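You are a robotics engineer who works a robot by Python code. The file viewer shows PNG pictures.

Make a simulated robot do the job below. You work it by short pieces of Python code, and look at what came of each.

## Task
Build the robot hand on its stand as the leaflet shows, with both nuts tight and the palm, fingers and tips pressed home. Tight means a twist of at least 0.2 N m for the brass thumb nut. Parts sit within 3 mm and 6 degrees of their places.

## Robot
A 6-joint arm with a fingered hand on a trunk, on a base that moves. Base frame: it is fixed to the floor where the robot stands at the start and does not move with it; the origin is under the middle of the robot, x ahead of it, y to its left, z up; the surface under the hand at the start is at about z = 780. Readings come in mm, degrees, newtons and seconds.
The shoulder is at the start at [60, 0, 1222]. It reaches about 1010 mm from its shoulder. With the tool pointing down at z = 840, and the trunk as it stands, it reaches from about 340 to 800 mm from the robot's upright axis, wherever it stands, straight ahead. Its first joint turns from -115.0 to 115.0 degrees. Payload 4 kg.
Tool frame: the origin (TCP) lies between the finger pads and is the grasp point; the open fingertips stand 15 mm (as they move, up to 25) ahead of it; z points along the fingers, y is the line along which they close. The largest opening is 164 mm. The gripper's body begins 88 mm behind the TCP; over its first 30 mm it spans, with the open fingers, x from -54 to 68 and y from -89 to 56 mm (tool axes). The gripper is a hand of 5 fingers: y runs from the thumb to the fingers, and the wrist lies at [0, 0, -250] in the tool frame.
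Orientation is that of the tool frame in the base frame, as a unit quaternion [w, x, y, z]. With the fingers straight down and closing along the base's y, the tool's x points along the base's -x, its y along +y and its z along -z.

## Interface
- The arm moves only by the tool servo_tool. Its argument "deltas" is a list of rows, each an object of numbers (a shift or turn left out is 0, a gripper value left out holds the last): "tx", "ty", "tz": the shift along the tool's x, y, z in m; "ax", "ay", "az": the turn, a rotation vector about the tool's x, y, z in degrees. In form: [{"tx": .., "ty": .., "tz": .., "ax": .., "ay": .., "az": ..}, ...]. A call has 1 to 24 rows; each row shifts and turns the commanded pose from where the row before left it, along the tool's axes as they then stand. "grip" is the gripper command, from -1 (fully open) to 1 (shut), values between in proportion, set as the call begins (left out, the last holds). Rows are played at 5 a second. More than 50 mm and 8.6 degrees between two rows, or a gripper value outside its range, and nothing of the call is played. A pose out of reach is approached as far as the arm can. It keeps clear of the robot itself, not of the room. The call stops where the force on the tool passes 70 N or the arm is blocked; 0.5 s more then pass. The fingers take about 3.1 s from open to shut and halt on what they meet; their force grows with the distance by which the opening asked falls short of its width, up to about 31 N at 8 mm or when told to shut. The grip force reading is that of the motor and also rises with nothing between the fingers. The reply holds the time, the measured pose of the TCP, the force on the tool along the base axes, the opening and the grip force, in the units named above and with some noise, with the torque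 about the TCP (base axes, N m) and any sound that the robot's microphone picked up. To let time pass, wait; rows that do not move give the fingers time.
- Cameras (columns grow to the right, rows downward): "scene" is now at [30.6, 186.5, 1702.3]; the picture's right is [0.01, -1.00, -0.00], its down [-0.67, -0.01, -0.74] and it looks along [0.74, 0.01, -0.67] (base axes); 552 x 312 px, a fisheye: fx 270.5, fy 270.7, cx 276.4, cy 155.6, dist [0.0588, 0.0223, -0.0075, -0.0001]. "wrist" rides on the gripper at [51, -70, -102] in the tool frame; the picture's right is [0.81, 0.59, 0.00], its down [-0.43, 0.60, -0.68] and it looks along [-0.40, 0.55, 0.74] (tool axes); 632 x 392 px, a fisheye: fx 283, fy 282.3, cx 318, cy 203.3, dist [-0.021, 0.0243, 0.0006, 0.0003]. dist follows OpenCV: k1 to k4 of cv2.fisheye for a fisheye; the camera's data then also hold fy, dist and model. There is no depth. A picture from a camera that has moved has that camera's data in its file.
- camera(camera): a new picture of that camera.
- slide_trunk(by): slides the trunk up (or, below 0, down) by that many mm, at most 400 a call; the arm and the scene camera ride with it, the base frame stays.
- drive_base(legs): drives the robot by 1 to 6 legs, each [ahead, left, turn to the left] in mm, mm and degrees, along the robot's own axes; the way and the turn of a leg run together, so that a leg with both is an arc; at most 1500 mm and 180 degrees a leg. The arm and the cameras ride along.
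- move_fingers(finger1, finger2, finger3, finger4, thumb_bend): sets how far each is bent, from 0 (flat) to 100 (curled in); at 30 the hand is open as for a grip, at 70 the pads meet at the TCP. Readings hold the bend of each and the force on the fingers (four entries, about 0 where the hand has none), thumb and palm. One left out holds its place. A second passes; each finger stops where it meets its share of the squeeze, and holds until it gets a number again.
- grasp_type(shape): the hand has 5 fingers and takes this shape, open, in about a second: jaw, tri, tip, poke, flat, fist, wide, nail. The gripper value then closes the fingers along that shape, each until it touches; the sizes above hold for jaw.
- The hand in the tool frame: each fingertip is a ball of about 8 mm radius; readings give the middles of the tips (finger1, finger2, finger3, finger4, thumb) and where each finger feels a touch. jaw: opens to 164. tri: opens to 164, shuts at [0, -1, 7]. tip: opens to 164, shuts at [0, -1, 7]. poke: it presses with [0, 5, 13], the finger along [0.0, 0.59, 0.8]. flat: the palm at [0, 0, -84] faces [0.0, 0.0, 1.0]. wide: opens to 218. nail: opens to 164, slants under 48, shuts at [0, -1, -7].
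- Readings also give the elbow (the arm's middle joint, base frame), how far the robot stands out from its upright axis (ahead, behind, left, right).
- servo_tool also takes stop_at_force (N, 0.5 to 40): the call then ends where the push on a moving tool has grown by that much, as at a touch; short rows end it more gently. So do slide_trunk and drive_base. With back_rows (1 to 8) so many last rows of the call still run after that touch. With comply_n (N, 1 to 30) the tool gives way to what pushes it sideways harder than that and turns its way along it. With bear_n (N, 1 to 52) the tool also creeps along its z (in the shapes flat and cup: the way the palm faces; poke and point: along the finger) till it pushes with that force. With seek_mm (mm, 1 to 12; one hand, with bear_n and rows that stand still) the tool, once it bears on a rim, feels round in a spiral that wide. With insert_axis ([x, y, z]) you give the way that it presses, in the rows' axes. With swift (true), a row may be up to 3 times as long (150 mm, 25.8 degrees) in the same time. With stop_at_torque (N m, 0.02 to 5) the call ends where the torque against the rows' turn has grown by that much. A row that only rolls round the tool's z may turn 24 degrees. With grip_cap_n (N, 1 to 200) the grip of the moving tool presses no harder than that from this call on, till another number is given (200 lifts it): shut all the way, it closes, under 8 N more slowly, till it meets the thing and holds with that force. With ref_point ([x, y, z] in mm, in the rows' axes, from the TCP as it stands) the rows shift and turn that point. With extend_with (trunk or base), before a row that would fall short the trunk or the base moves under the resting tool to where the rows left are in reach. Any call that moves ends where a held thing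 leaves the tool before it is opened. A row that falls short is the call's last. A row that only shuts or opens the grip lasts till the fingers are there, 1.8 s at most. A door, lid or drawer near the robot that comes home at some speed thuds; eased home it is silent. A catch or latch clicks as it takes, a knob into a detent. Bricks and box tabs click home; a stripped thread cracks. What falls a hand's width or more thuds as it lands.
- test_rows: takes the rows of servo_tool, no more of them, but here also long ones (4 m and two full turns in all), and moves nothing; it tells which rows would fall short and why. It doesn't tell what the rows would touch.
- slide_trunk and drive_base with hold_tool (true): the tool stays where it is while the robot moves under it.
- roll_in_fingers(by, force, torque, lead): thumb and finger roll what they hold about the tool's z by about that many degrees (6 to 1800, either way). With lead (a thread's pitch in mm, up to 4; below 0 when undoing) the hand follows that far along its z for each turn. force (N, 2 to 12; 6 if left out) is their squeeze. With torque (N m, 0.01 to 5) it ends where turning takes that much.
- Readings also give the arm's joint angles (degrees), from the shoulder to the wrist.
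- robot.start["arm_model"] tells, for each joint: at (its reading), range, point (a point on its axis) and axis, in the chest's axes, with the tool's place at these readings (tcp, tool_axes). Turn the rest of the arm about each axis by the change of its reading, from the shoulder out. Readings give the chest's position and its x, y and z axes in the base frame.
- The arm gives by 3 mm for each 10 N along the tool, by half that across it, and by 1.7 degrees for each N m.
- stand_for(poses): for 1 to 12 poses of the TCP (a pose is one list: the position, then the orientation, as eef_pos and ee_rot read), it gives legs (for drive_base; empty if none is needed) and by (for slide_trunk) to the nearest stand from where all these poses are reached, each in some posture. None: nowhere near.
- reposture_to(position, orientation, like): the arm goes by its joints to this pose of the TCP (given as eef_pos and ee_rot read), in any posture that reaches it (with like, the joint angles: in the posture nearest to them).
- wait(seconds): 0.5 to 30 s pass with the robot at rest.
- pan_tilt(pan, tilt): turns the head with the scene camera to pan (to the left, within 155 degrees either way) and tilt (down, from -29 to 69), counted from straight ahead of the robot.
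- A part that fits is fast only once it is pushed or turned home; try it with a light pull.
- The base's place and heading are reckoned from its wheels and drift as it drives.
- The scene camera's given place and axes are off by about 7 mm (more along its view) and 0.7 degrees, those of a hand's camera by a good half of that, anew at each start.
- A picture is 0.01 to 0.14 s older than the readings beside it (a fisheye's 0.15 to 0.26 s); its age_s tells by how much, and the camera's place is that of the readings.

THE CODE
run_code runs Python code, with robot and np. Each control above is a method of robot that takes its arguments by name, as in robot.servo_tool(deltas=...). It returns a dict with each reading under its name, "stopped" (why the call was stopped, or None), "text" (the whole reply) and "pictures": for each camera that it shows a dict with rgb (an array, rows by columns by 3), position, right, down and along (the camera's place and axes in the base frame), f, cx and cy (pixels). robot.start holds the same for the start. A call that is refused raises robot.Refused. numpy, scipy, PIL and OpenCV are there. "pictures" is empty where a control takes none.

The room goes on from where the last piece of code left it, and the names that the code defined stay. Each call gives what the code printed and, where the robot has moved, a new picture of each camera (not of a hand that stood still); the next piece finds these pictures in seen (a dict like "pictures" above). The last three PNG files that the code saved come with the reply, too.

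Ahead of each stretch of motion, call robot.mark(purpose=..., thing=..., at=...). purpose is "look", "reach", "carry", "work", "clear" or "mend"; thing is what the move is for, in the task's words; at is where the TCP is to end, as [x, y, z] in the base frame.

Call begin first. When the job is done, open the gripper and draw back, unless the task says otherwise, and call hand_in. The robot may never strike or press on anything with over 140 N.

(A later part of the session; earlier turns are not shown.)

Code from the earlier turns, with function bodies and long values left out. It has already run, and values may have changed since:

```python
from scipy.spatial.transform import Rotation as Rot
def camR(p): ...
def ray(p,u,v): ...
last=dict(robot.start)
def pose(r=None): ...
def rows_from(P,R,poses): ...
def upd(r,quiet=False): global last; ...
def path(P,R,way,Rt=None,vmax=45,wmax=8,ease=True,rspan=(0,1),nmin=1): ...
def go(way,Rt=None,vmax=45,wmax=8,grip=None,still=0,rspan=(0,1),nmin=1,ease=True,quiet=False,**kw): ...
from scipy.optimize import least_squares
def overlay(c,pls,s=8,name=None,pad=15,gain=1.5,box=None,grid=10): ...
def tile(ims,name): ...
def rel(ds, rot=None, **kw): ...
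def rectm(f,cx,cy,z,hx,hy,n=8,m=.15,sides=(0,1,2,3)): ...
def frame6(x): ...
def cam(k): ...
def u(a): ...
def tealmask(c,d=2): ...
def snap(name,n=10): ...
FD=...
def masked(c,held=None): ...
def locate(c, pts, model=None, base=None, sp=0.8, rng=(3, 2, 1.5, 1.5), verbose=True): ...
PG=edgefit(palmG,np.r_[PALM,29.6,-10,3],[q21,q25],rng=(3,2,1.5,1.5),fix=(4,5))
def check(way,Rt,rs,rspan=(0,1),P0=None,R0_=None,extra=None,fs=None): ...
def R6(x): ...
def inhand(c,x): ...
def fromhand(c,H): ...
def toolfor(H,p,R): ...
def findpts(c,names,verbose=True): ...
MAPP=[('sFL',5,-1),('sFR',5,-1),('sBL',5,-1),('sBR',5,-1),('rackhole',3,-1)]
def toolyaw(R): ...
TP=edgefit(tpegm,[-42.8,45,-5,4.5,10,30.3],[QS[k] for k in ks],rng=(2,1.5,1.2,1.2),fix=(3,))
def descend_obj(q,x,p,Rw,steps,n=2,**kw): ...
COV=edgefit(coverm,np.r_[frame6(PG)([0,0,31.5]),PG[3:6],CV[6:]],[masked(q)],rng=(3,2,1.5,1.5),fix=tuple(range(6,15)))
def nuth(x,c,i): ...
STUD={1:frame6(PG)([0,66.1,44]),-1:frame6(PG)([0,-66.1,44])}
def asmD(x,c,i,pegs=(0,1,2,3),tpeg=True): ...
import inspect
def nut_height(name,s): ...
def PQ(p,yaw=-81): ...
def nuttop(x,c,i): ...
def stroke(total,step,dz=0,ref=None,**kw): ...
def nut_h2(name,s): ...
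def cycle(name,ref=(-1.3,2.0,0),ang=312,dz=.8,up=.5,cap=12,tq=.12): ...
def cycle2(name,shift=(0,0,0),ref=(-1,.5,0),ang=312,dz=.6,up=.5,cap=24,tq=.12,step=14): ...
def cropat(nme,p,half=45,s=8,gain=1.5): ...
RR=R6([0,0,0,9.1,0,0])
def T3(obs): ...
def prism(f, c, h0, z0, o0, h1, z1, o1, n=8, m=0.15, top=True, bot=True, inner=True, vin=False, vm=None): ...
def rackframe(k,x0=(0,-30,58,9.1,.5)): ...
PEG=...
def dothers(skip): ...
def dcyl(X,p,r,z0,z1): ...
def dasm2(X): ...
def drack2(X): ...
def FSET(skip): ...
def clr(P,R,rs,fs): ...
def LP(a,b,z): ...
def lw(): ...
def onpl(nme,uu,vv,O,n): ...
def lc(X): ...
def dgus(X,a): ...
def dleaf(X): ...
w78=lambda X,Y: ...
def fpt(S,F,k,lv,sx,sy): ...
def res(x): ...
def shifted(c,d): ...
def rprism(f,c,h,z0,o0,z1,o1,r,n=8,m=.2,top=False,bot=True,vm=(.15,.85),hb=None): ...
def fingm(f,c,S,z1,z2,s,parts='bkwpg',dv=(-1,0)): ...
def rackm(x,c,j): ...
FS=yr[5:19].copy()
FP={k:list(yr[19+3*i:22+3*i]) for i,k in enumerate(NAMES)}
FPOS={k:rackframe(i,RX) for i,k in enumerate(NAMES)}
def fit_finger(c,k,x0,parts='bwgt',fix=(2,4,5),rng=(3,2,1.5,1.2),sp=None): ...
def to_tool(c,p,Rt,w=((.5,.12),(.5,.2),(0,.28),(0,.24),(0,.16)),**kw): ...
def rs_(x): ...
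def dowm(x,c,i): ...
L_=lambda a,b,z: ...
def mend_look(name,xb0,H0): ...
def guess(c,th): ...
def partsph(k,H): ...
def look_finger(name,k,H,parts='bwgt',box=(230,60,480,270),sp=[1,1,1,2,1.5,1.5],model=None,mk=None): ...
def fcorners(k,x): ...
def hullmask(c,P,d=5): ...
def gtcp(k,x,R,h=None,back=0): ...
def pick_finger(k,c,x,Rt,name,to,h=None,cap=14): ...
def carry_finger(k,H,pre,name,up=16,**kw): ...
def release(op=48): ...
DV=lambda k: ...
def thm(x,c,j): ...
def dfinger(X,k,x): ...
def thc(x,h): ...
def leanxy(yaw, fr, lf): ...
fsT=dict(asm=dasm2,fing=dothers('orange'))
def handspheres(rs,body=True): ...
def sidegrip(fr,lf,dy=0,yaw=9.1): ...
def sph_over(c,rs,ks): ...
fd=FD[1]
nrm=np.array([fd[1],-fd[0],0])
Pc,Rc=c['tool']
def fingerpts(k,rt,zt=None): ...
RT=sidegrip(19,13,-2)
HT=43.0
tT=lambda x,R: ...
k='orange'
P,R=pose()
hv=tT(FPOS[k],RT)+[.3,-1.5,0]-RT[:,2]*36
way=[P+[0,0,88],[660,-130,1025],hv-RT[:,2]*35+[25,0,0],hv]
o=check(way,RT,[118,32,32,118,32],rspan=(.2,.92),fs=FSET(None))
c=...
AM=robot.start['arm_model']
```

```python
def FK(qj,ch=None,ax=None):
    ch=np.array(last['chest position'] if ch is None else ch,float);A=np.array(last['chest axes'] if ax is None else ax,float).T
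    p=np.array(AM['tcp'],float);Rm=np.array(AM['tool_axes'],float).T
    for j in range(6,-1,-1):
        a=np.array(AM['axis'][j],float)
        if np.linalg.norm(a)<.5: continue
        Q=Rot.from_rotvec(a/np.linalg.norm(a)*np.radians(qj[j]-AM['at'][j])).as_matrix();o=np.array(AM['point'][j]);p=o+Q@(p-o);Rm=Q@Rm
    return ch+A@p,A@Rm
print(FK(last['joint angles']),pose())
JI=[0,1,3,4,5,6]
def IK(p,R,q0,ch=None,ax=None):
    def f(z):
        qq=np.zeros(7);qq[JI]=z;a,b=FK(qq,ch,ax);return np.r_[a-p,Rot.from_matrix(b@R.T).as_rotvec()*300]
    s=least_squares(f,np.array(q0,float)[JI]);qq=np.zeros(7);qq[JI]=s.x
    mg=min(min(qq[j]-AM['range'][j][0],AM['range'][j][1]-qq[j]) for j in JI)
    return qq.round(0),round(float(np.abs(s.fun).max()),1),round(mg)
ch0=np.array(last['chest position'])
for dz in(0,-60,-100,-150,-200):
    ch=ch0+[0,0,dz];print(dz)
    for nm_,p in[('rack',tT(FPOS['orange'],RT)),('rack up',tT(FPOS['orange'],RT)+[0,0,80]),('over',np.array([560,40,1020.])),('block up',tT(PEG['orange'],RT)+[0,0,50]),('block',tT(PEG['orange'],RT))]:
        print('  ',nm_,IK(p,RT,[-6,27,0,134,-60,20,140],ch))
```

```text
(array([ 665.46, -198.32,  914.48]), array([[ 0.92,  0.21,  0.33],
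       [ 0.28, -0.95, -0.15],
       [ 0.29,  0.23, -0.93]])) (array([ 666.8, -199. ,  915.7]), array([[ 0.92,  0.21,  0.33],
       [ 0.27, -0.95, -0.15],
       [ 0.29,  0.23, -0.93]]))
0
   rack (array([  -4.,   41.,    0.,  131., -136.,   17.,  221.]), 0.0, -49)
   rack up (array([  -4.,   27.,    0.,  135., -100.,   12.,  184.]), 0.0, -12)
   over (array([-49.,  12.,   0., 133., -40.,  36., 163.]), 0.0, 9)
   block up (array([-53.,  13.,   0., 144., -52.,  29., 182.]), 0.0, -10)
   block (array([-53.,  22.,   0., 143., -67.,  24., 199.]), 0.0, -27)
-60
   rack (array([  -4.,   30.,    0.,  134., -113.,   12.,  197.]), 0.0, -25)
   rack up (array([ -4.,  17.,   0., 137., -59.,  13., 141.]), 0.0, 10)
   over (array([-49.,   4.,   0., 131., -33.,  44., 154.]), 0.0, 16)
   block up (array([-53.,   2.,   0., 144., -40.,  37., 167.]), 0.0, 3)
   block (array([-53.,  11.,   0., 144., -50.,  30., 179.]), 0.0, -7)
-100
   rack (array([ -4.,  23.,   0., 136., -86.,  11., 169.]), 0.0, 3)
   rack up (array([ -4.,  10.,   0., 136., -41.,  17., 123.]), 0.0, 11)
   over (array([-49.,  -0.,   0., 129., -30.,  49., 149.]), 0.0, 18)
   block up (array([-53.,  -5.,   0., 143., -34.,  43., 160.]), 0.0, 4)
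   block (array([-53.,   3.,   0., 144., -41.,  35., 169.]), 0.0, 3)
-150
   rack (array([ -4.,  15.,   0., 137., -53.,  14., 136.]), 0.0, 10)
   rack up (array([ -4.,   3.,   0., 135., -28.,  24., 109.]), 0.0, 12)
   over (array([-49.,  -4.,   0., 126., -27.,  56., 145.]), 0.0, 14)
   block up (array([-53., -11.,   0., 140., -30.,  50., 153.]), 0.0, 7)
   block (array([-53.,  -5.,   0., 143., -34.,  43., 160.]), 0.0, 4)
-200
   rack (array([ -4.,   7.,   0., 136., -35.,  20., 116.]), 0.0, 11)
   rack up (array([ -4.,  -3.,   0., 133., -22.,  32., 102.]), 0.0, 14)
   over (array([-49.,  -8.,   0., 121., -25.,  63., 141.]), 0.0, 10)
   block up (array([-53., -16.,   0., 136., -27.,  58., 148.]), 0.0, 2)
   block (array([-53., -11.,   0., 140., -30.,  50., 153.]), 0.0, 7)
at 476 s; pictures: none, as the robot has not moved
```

```python
robot.mark(purpose='reach',thing='thumb',at=[float(v) for v in tT(FPOS['orange'],RT)])
r=upd(robot.slide_trunk(by=-150,hold_tool=True));print(r['joint angles'],r['chest position'])
def check(way,Rt,rs,rspan=(0,1),P0=None,R0_=None,extra=None,fs=None):
    P,R=pose()
    if P0 is not None: P,R=P0,R0_
    pp=path(P,R,way,Rt,8,2,False,rspan);S=handspheres(rs)
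    if extra is not None: S=np.vstack([S,extra])
    out={}
    for k_,f in fs.items():
        v=np.array([(f(p+S[:,:3]@r_.T)-S[:,3]).min() for p,r_ in pp]);j=v.argmin();out[k_]=(round(float(v[j]),1),round(float(j/len(v)),2))
    pp=path(P,R,way,Rt,45,8,True,rspan)
    t_=robot.test_rows(deltas=rows_from(P,R,pp[::2]+[pp[-1]] if len(pp)>24 else pp))['text'].split('\n')[0]
    print(out,t_)
    if 'every row' not in t_: out['reach']=(-99,0)
    return out
k='orange';hv=tT(FPOS[k],RT)+[.3,-1.5,0]-RT[:,2]*30
o=check([hv],RT,[118,32,32,118,32],fs=FSET(None))
if min(v[0] for v in o.values())>2 and not r['stopped']:
    r=go([hv],RT,still=2,vmax=20);print(r['joint angles'])
    c=snap('W102');c['mask']=tealmask(c)
    x=fit_finger(c,k,FPOS[k]+[.3,-1.5,0,0,0,0],'bwgt',fix=(4,5),rng=(6,4,3,2,1.5,1.2),sp=[3,3,2,2,1,1]);print(x-FPOS[k],inhand(c,x)[0])
    overlay(c,fingm(frame6(x),c,FS,*FP[k],parts='bkwpgt',dv=DV(k)),6,'a.png',pad=30,grid=20,gain=1.6)
```

```text
t=478.8 pos=[ 666.1 -199.4  916.1] yaw=-167.4 z_ax=[0.334, -0.149, -0.931] F=[0.3, 0.4, 0.3] T=[-0.04, 0.02, -0.02] open=48.9 gf=0.1 ff=[0.0, 0.0, 0.0, 0.0, 0.0, 0.1] stop=None
[-6.3, 3.3, 0.0, 134.6, -25.6, 25.6, 103.5] [165.6, -202.8, 1072.2]
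{'leaf': (97.5, 0.86), 'rack': (54.3, 0.86), 'asm': (44.5, 0.86), 'fing': (19.5, 0.86), 'table': (40.3, 0.86), 'wall': (220.0, 0.0)} every row is in reach
t=480.0 pos=[ 658.8 -214.9  861.6] yaw=-172.8 z_ax=[0.348, -0.17, -0.922] F=[0.1, -0.7, 0.2] T=[0.01, 0.05, 0.0] open=48.9 gf=0.0 ff=[0.0, 0.0, 0.0, 0.1, 0.0, 0.1] stop=None
    mean force: [0.28, -0.53, 0.02] | joints allow a turn about the tool's z of: [40.0, -300.0]
[-4.9, 9.5, 0.0, 138.2, -43.6, 16.8, 126.1]
fit [ 672.4  -223.68  787.37    9.23    0.      0.  ] sd [0.11 0.56 0.73 0.67] n 73 medres px 0.13
[ 1.61 -0.77  1.04  0.18  0.    0.  ] [-12.79  -6.26  74.37]
at 480 s; pictures: scene, wrist, a.png
```

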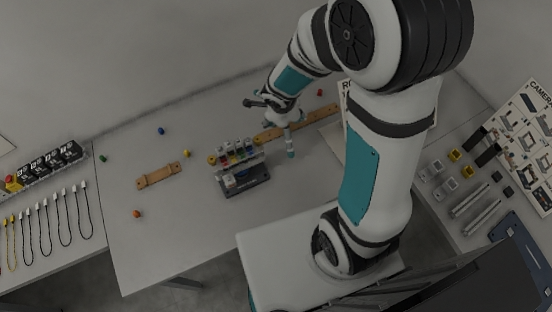

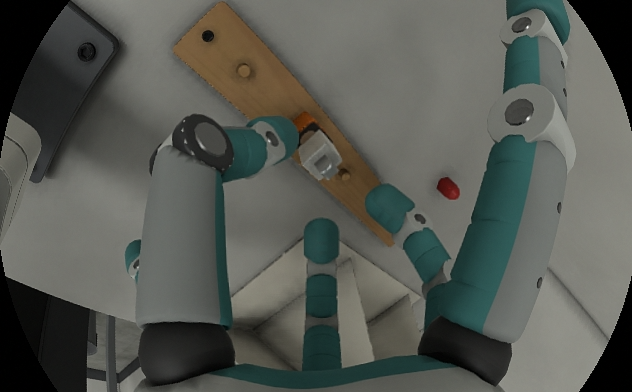

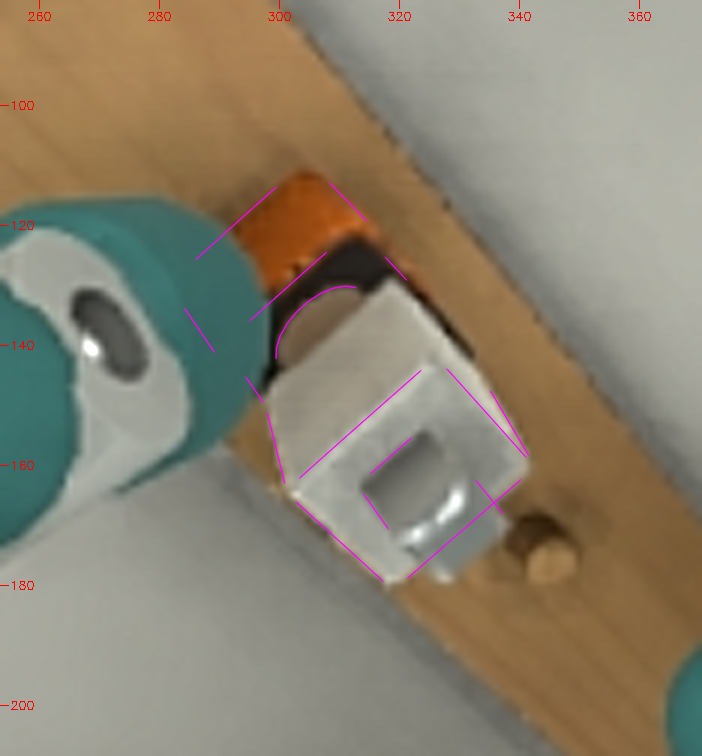

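```python
tT=lambda x,R: thc(x,HT)-R[:,2]*6.5+R[:,1]*.6
r=to_tool(c,tT(x,RT),RT,w=((.2,.15),(.3,.3),(.28,.3),(.15,.17),(.07,.08),(0,0),(0,0)))
c=snap('W103');c['mask']=tealmask(c)
x=fit_finger(c,k,x,'bwgt',fix=(4,5),rng=(5,3,2,1.5,1.2),sp=[2,2,2,2,1,1]);d=tT(x,c['tool'][1])-c['tool'][0];print('left to go',d,last['fingertips'])
overlay(c,fingm(frame6(x),c,FS,*FP[k],parts='bkwpgt',dv=DV(k)),6,'a.png',pad=40,grid=20,gain=1.6)
```

```text
t=481.5 pos=[ 666.3 -218.7  836.2] yaw=-173.2 z_ax=[0.346, -0.173, -0.922] F=[0.1, -0.3, 0.2] T=[-0.01, -0.01, 0.01] open=48.9 gf=0.1 ff=[0.0, 0.1, 0.0, 0.0, 0.0, 0.0] stop=None
    mean force: [0.09, 0.06, -0.24] | joints allow a turn about the tool's z of: [40.0, -310.0]
fit [ 671.1  -223.62  786.79    8.91    0.      0.  ] sd [0.08 0.6  0.6  0.68] n 84 medres px 0.24
left to go [ 0.4  -1.36 -0.61] [[113.0, -37.0, -10.9], [19.3, 25.8, 6.5], [-18.8, 26.3, 7.5], [-113.1, -37.2, -10.8], [0.2, -32.1, 5.7]]
at 482 s; pictures: scene, wrist, a.png
```

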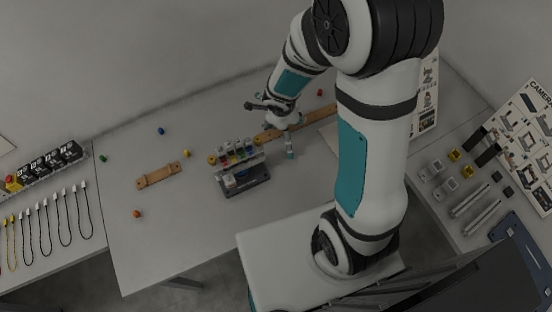

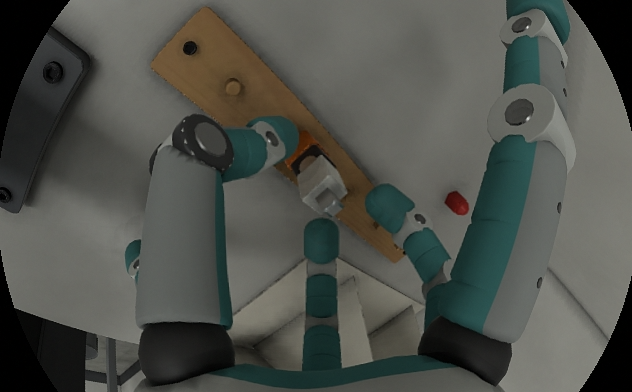

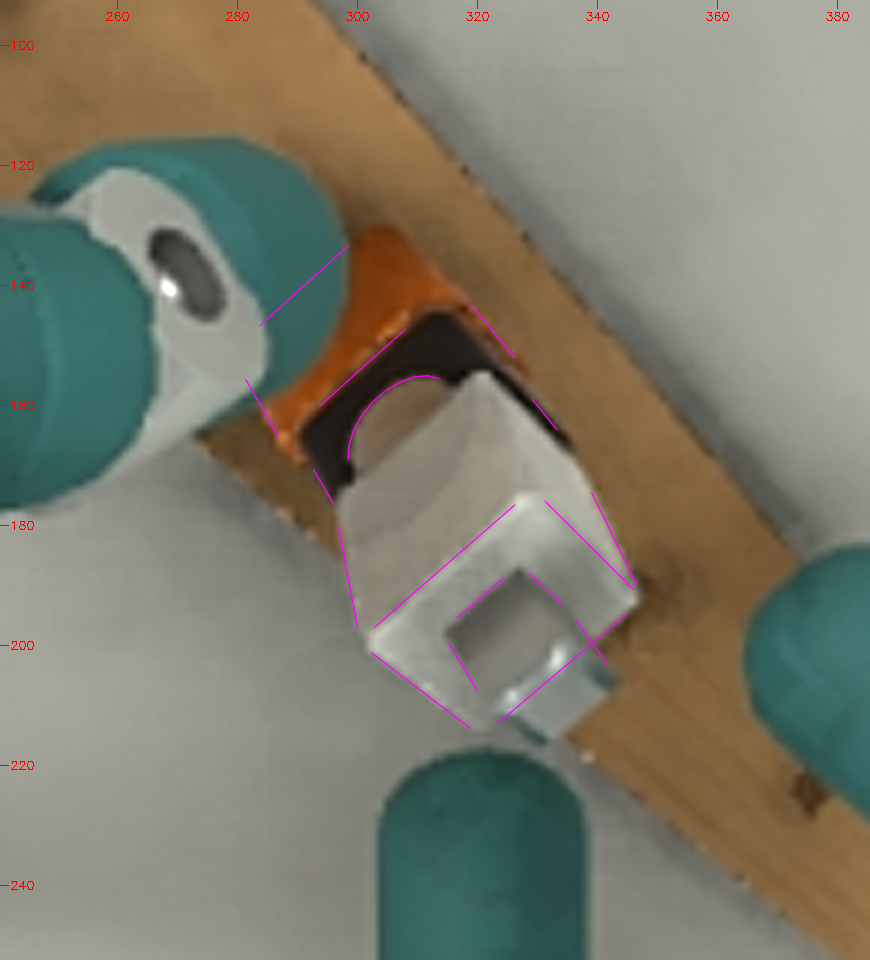

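```python
Hn=(c['tool'][1].T@(x[:3]-c['tool'][0]-d),inhand(c,x)[1])
r=rel([d]+[[0,0,0]]*6,grip=1,grip_cap_n=14);print(r['fingertips'])
c=snap('W104');c['mask']=tealmask(c)
x=fit_finger(c,k,fromhand(c,Hn),'bwgt',fix=(),rng=(5,3,2,1.5,1.2),sp=[2,2,2,3,3,3]);Hn=inhand(c,x)
a=overlay(c,fingm(frame6(x),c,FS,*FP[k],parts='bkwpgt',dv=DV(k)),6,None,box=(250,110,400,260),grid=20,gain=1.6)
if max(abs(x[4]),abs(x[5]))<5:
    robot.mark(purpose='carry',thing='thumb',at=[float(v) for v in tT(PEG[k],RT)])
    r=rel([[0,0,3],[0,0,6],[0,0,8],[0,0,8],[0,0,3],[0,0,0]]);print(r['fingertips'])
    c=snap('W105');c['mask']=tealmask(c)
    x=fit_finger(c,k,fromhand(c,Hn),'bwgt',fix=(),rng=(5,3,2,1.5,1.2),sp=[2,2,2,3,3,3]);H=inhand(c,x);print('in hand',Hn[0],H[0])
tile([a,overlay(c,fingm(frame6(x),c,FS,*FP[k],parts='bkwpgt',dv=DV(k)),6,None,box=(250,110,400,260),grid=20,gain=1.6)],'a.png')
```

```text
t=483.4 pos=[ 666.5 -219.4  835.9] yaw=-173.2 z_ax=[0.348, -0.173, -0.921] F=[0.1, 0.0, -0.3] T=[-0.02, -0.01, -0.02] open=16.4 gf=14.0 ff=[0.0, 5.1, 6.1, 0.1, 10.8, 0.0] stop=None
    mean force: [-0.03, 0.01, 0.15] | touch: [-, [9.1, 6.9, 6.1], [-9.1, 9.2, 7.6], -, [0.3, -9.9, 6.1]] | joints allow a turn about the tool's z of: [40.0, -310.0]
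[[108.6, -35.6, -7.3], [8.4, 12.4, 6.3], [-9.5, 13.4, 6.9], [-109.1, -35.2, -6.8], [0.3, -15.5, 6.2]]
fit [ 670.3  -223.47  786.47    9.15   -0.51    2.38] sd [0.24 0.6  0.84 1.07 0.38 0.44] n 59 medres px 0.22
t=484.8 pos=[ 667.1 -220.3  864.3] yaw=-173.2 z_ax=[0.348, -0.173, -0.921] F=[0.1, -0.2, -0.5] T=[-0.02, 0.0, 0.01] open=16.2 gf=14.3 ff=[0.1, 5.9, 7.9, 0.1, 13.2, 0.0] stop=None
    touch: [-, [9.4, 7.5, 6.1], [-8.8, 7.7, 7.4], -, [-0.4, -10.1, 6.6]] | joints allow a turn about the tool's z of: [50.0, -290.0]
[[89.0, -29.7, 4.6], [8.4, 12.4, 6.3], [-9.5, 13.4, 6.9], [-90.1, -28.8, 3.9], [0.3, -15.5, 6.2]]
fit [ 671.98 -224.19  814.84    9.77    0.1    -0.66] sd [0.21 0.63 0.86 1.05 0.38 0.34] n 67 medres px 0.17
in hand [-13.55  -6.22  47.05] [-11.47  -6.04  47.66]
at 485 s; pictures: scene, wrist, a.png
```

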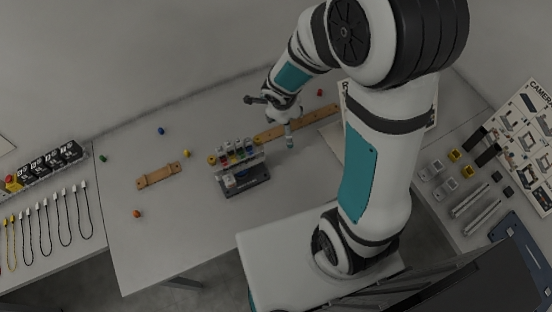

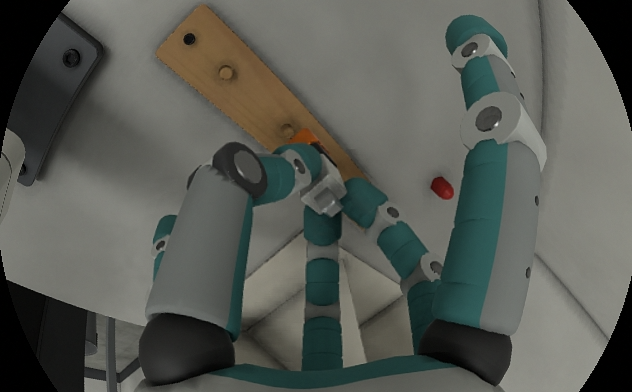

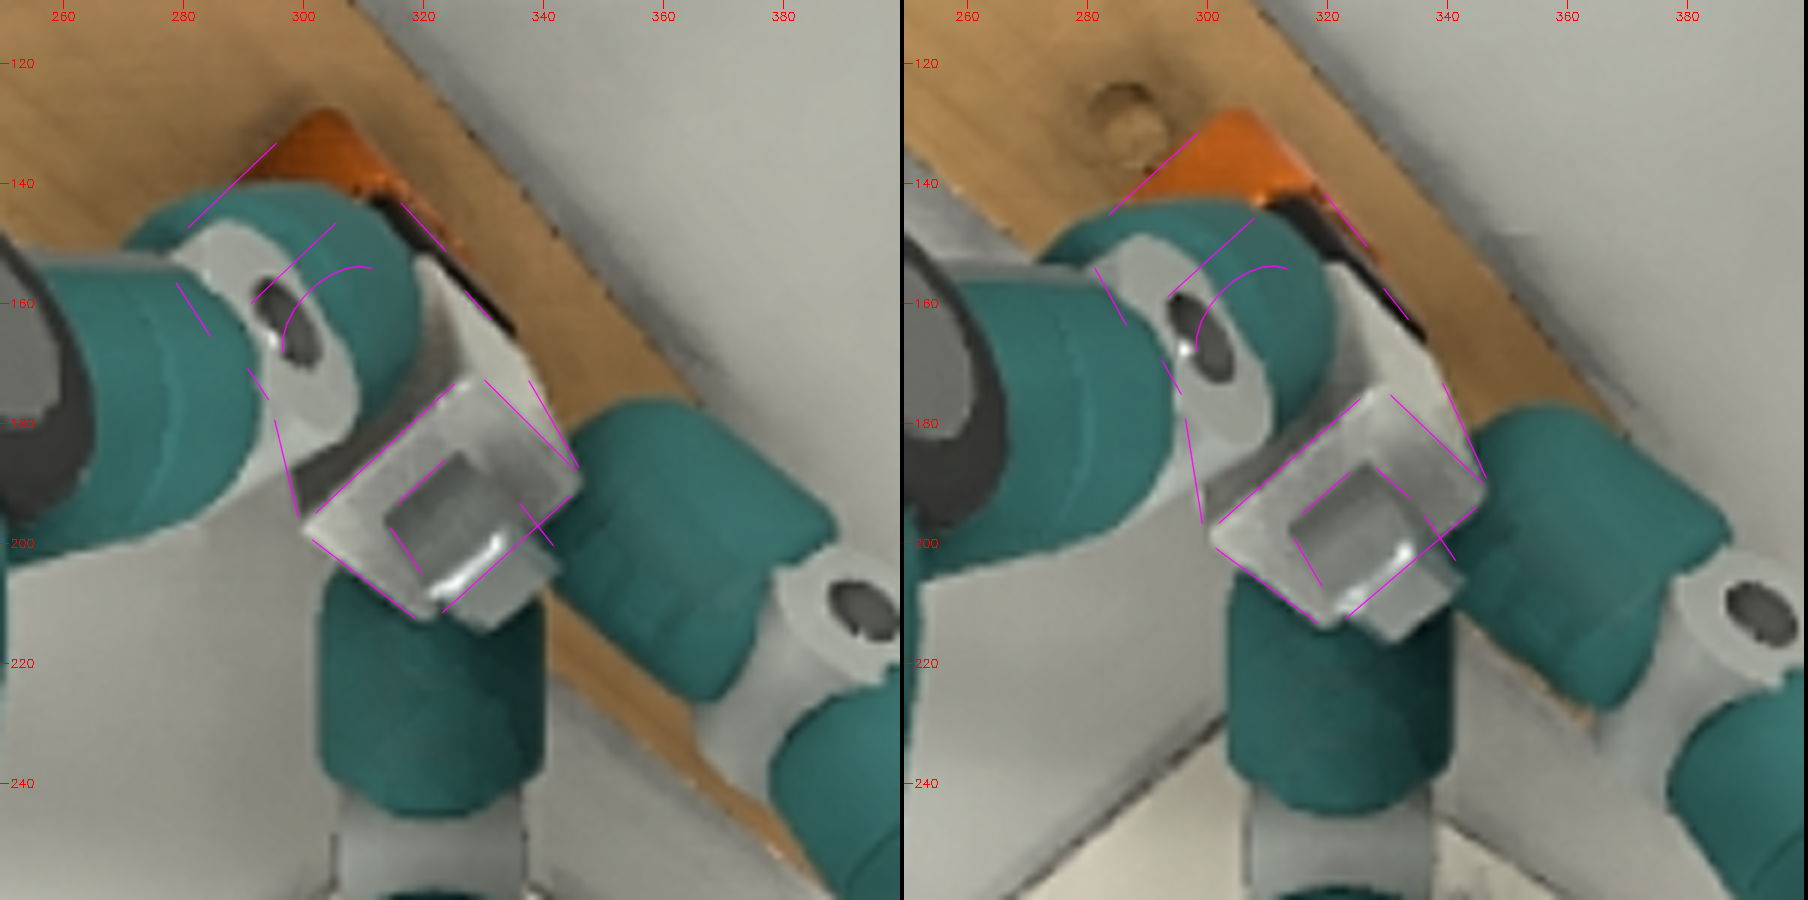

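```python
src_=inspect.getsource(rprism).replace("gz[k]>.1: out.append((seg(f(A[k]),f(A[j]),n,m),0))","gz[k]>GZ[0]: out.append((seg(f(A[k]),f(A[j]),n,m),0))\n        if GZ[0]<0 and bot and not vis[k] and gz[k]>-.12: out.append((seg(f(B[k]),f(B[j]),n,m),0))");GZ=[-1];exec(src_)
x=fit_finger(c,k,x,'bwgt',fix=(),rng=(2,1.5,1.2),sp=[2,2,2,3,3,3]);H=inhand(c,x);print(H[0])
tp,Rt=toolfor(H,PEG[k][:3]+[0,0,16]+L_(-2,0,-1.5),R6(PEG[k]))
way=[[690,-215,975],[650,-70,1062],[545,35,1062],tp+L_(-8,4,55),tp]
o=check(way,Rt,[93,16,16,93,15],extra=partsph(k,H)*[1,1,1,.85],fs=FSET(k))
print(IK(tp-[0,0,16],Rt,[-53,-5,0,143,-34,43,160]))
if min(v[0] for v in o.values())>1.5:
    r=go(way,Rt,still=3,vmax=40);print(r['fingertips'],r['joint angles'])
    c=snap('W106');x1=fromhand(c,H)
    overlay(c,fingm(frame6(x1),c,FS,*FP[k],parts='bkwpgt',dv=DV(k))+asmD(PG,c,0)+sum([fingm(frame6(PEG[j]),c,FS,*FP[j],parts='bkwpg') for j in('red','yellow')],[]),5,'a.png',box=(200,40,520,300),grid=20,gain=1.6)
```

```text
fit [ 672.07 -224.21  814.85    9.62    0.07   -0.76] sd [0.16 0.58 0.83 0.87 0.36 0.26] n 69 medres px 0.12
[-11.39  -6.    47.68]
{'leaf': (87.3, 0.1), 'rack': (33.1, 0.0), 'asm': (9.5, 0.99), 'fing': (6.4, 0.82), 'table': (39.6, 0.0), 'wall': (215.6, 0.21)} every row is in reach
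(array([-53.,  -4.,   0., 143., -33.,  43., 160.]), 0.0, 4)
t=489.9 pos=[493.5   2.6 933.6] yaw=-173.5 z_ax=[0.338, -0.175, -0.925] F=[0.0, -0.6, 0.3] T=[0.03, 0.03, 0.0] open=17.1 gf=14.2 ff=[0.0, 6.9, 8.3, 0.0, 15.2, 0.0] stop=None
    mean force: [0.27, 0.17, -0.32] | touch: [-, [9.6, 6.7, 5.1], [-8.4, 6.2, 7.3], -, [0.3, -9.7, 6.0]] | joints allow a turn about the tool's z of: [10.0, -330.0]
[[90.4, -28.7, 4.6], [9.9, 12.0, 5.1], [-10.4, 13.1, 5.6], [-89.8, -29.3, 4.9], [0.3, -15.5, 6.2]] [-53.3, -6.6, 0.0, 142.2, -31.9, 45.3, 157.8]
at 490 s; pictures: scene, wrist, a.png
```

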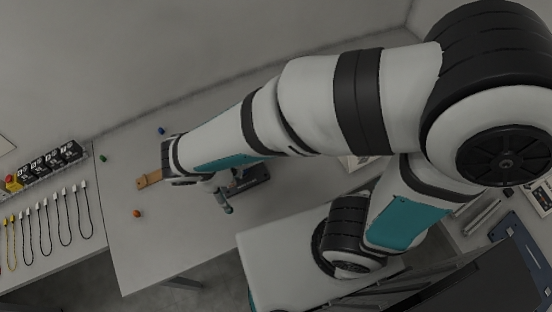

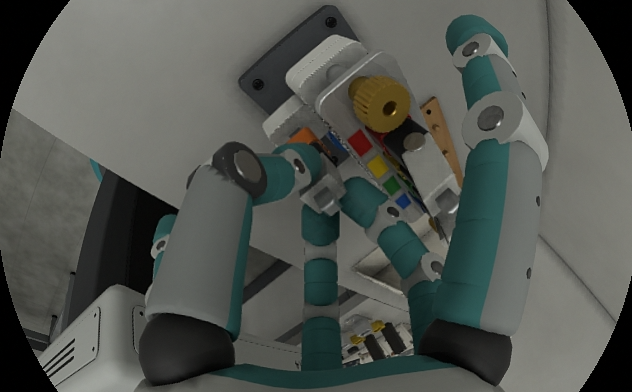

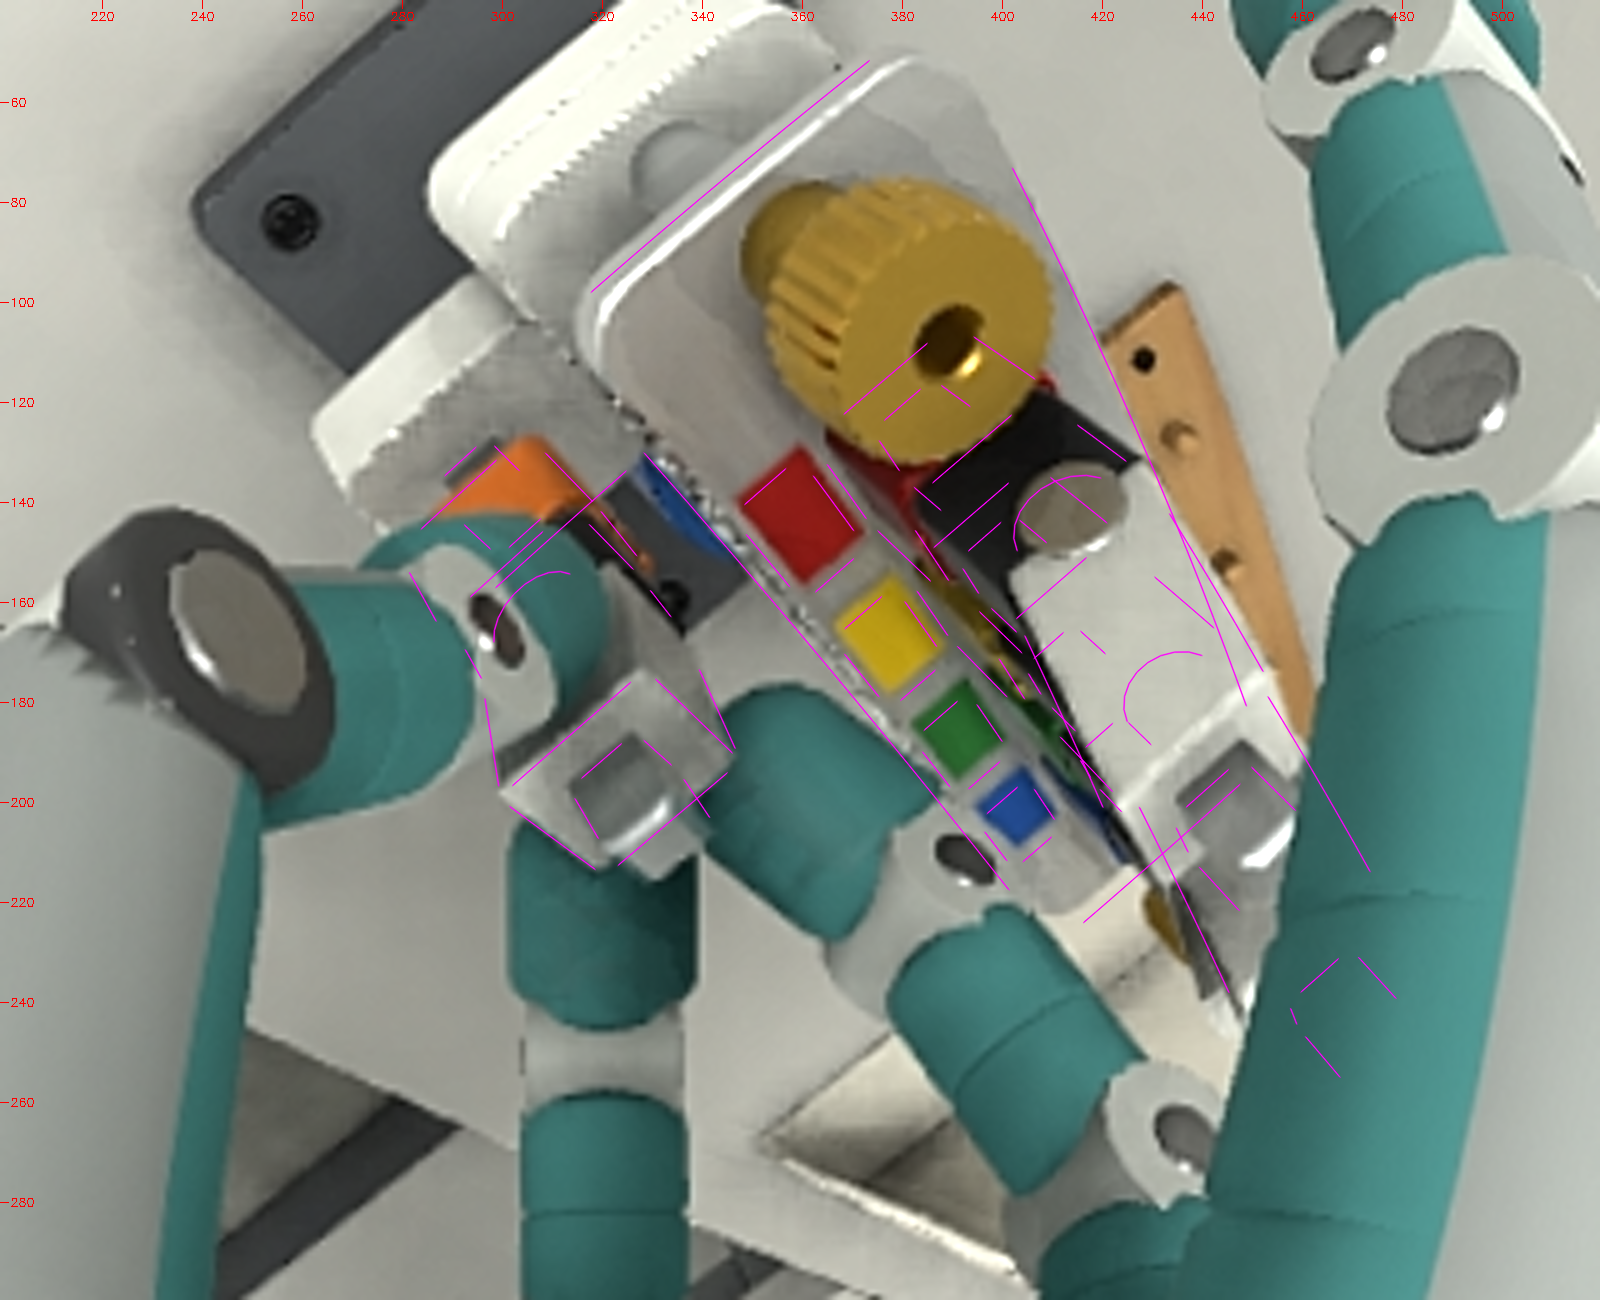

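```python
def marks(p,c,i,ks=(0,1,2,3)):
    f=frame6(COV[:6]);return sum([rectm(f,COV[7],(1.5-j)*25,0,COV[8],COV[9],n=8,m=.15) for j in ks],[])
def asmT(p,c,i):
    return marks(p,c,i)+nuttop(np.r_[STUD[1][:2],934.7,0,0,0,11.9,11,24,7.2,3.45],c,i)[:1]
def pegm(x,c,h=10.5,a=4.5): return rprism(frame6(x),c,(a,a),0,(0,0),h-1.5,(0,0),.1,n=6)
def look_thumb(name,H,new=True):
    c=snap(name) if new else cam(name);x1=fromhand(c,H);cm=masked(c,fcorners('orange',x1))
    q=locate(cm,findpts(cm,[MAPP[0],MAPP[2]]),asmT,PG,rng=(5,3,2,1.5,1.2),sp=1.8);q['mask']=tealmask(q)
    x=fit_finger(q,'orange',fromhand(q,H),'bwgt',fix=(),rng=(2.5,2,1.5,1.2),sp=[1,1,1,2,1.5,1.5])
    print('in hand',inhand(q,x)[0],'part - peg (local)',RR.T@(x[:3]-PEG['orange'][:3]),'angles',x[3:]-PEG['orange'][3:])
    overlay(q,fingm(frame6(x),q,FS,*FP['orange'],parts='bkwpgt',dv=DV('orange'))+asmT(PG,q,0)+pegm(PEG['orange'],q),10,'a.png',box=(255,95,420,220),grid=10,gain=1.5)
    return q,x
q,x=look_thumb('W106',H,False);print(TP)
```

```text
sFL [257.1   84.49] [ 0.7  -0.28] 3.6
sBL [330.31  22.36] [ 0.42 -0.27] 3.45
fit [-1.69  3.91  0.85 -1.01 -0.01  0.01] sd [0.18 0.26 0.34 0.09 0.05 0.04] n 181 medres px 0.19
fit [498.1    1.84 886.06   9.95   1.66  -1.34] sd [0.19 0.54 0.84 1.04 0.4  0.27] n 76 medres px 0.31
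in hand [-10.66  -5.65  47.42] part - peg (local) [-2.06  4.6  15.09] angles [ 0.85  1.66 -1.34]
[-42.78  45.01  -6.29   4.5    8.9   30.21]
at 490 s; pictures: a.png
```

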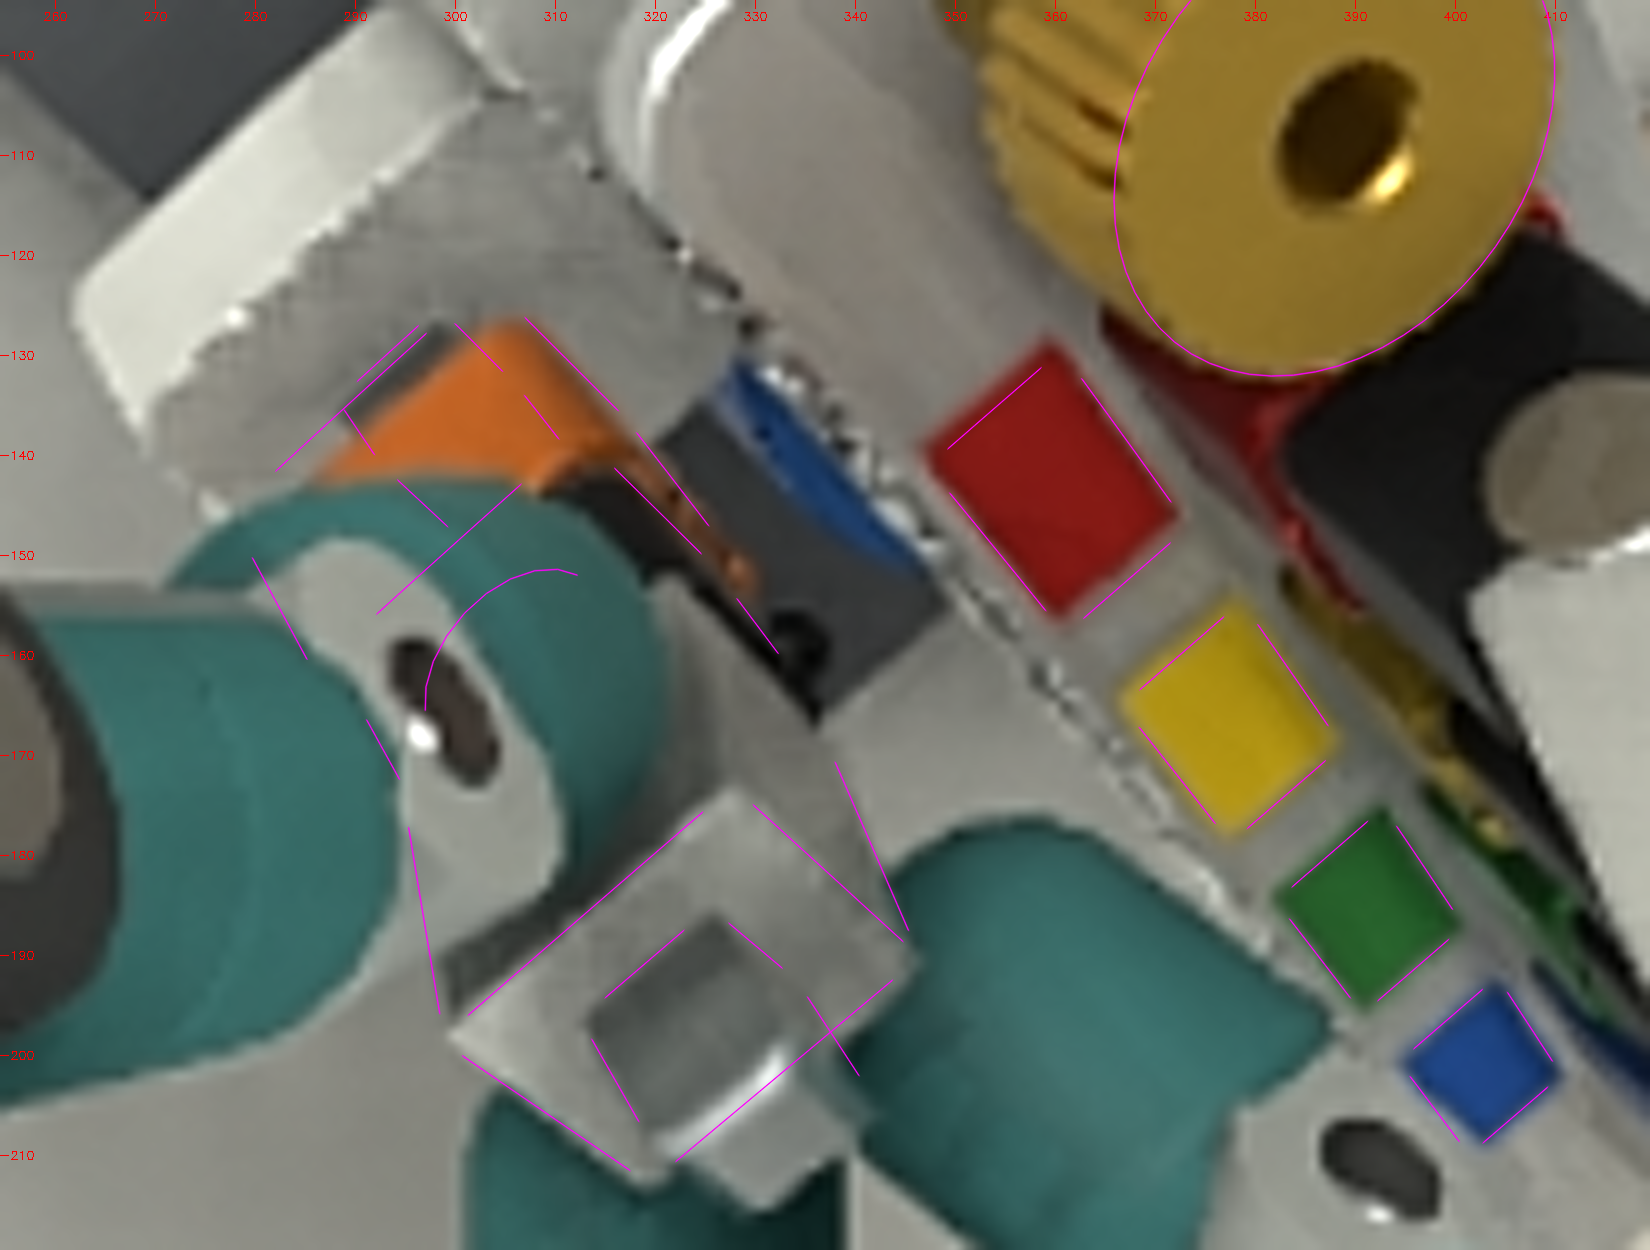

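```python
_locate=locate
def locate(c,*a,**kw):
    q=_locate(c,*a,**kw);dR=camR(q)@camR(c).T;Pc,Rc=c['tool'];q['tool']=(q['position']+dR@(Pc-c['position']),dR@Rc);return q
def look_thumb(name,H,new=True):
    c=snap(name) if new else cam(name);x1=fromhand(c,H);cm=masked(c,fcorners('orange',x1))
    q=locate(cm,findpts(cm,[MAPP[0],MAPP[2]]),asmT,PG,rng=(5,3,2,1.5,1.2),sp=1.8);q['mask']=tealmask(q);print('by H',RR.T@(fromhand(q,H)[:3]-PEG['orange'][:3]),fromhand(q,H)[3:])
    x=fit_finger(q,'orange',fromhand(q,H),'bwgt',fix=(),rng=(1.3,1.2),sp=[.7,.7,.7,1.5,1,1])
    print('in hand',inhand(q,x)[0],'part - peg (local)',RR.T@(x[:3]-PEG['orange'][:3]),'angles',x[3:]-PEG['orange'][3:])
    overlay(q,fingm(frame6(x),q,FS,*FP['orange'],parts='bkwpgt',dv=DV('orange'))+asmT(PG,q,0)+pegm(PEG['orange'],q),10,'a.png',box=(255,95,420,220),grid=10,gain=1.5)
    return q,x
q,x=look_thumb('W106',H,False)
```

```text
sFL [257.1   84.49] [ 0.7  -0.28] 3.6
sBL [330.31  22.36] [ 0.42 -0.27] 3.45
fit [-1.69  3.91  0.85 -1.01 -0.01  0.01] sd [0.18 0.26 0.34 0.09 0.05 0.04] n 181 medres px 0.19
by H [-3.01  2.4  16.34] [ 9.26 -0.84 -0.22]
fit [498.21  -0.   886.97   8.57  -0.71  -1.28] sd [0.18 0.49 0.66 0.85 0.29 0.28] n 75 medres px 0.2
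in hand [-10.76  -6.46  48.16] part - peg (local) [-2.25  2.76 15.99] angles [-0.53 -0.71 -1.28]
at 490 s; pictures: a.png
```

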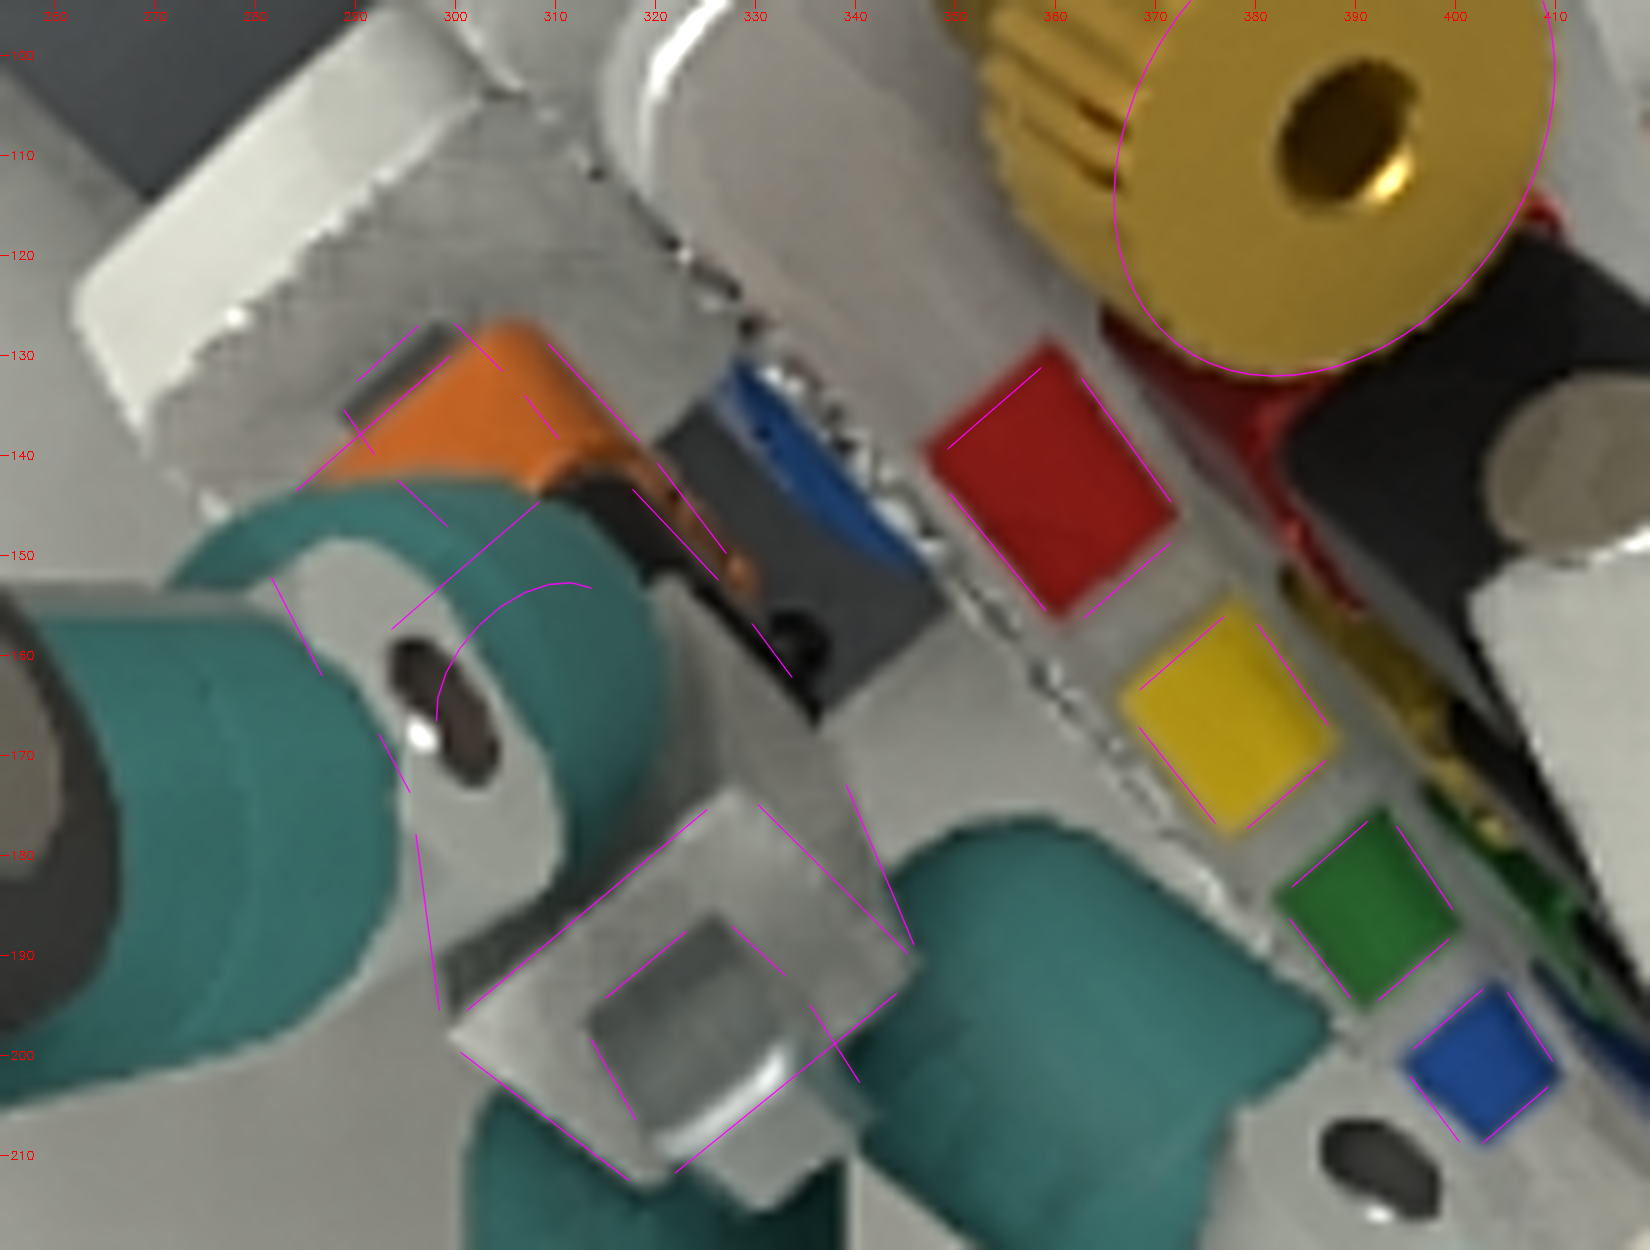

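```python
H=descend_obj(q,x,PEG[k][:3]+[0,0,13.2]+L_(.1,-.1,0),R6(PEG[k]),[2]*8,n=3,stop_at_force=6);print(last['fingertips'])
q,x=look_thumb('W107',H)
```

```text
t=492.7 pos=[497.7   0.3 919.6] yaw=-172.8 z_ax=[0.315, -0.17, -0.934] F=[-2.9, -1.1, 1.3] T=[-0.02, 0.03, 0.01] open=17.0 gf=13.7 ff=[0.0, 7.5, 9.7, 0.0, 15.7, 0.1] stop=stopped in row 11: the force on the tool changed by as much as was asked; the commanded pose now lies on the row's line, as far along as the tool got
    touch: [-, [8.3, 6.9, 5.7], [-8.7, 7.8, 7.2], -, [0.3, -9.4, 5.0]] | joints allow a turn about the tool's z of: [10.0, -320.0] | heard: snap | stopped in row 11: the force on the tool changed by as much as was asked; the commanded pose now lies on the row's line, as far along as the tool got
went 14.0
[[90.4, -28.7, 4.6], [8.7, 12.2, 6.5], [-10.4, 13.1, 5.6], [-89.8, -29.3, 4.9], [0.3, -15.5, 6.2]]
sFL [259.67  86.81] [-0.25  0.77] 3.72
sBL [338.42  22.25] [-0.45  0.65] 3.64
fit [-0.77  3.54  0.22 -1.   -0.07  0.04] sd [0.35 0.31 0.37 0.11 0.11 0.07] n 156 medres px 0.29
by H [-0.   -0.36  1.21] [ 8.87 -0.28  0.17]
fit [500.    -2.93 872.25   8.53  -0.66   1.22] sd [0.15 0.32 0.41 0.75 0.27 0.26] n 72 medres px 0.2
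in hand [-11.64  -6.36  47.85] part - peg (local) [-0.94 -0.42  1.28] angles [-0.57 -0.66  1.22]
at 493 s; pictures: scene, wrist, a.png
```

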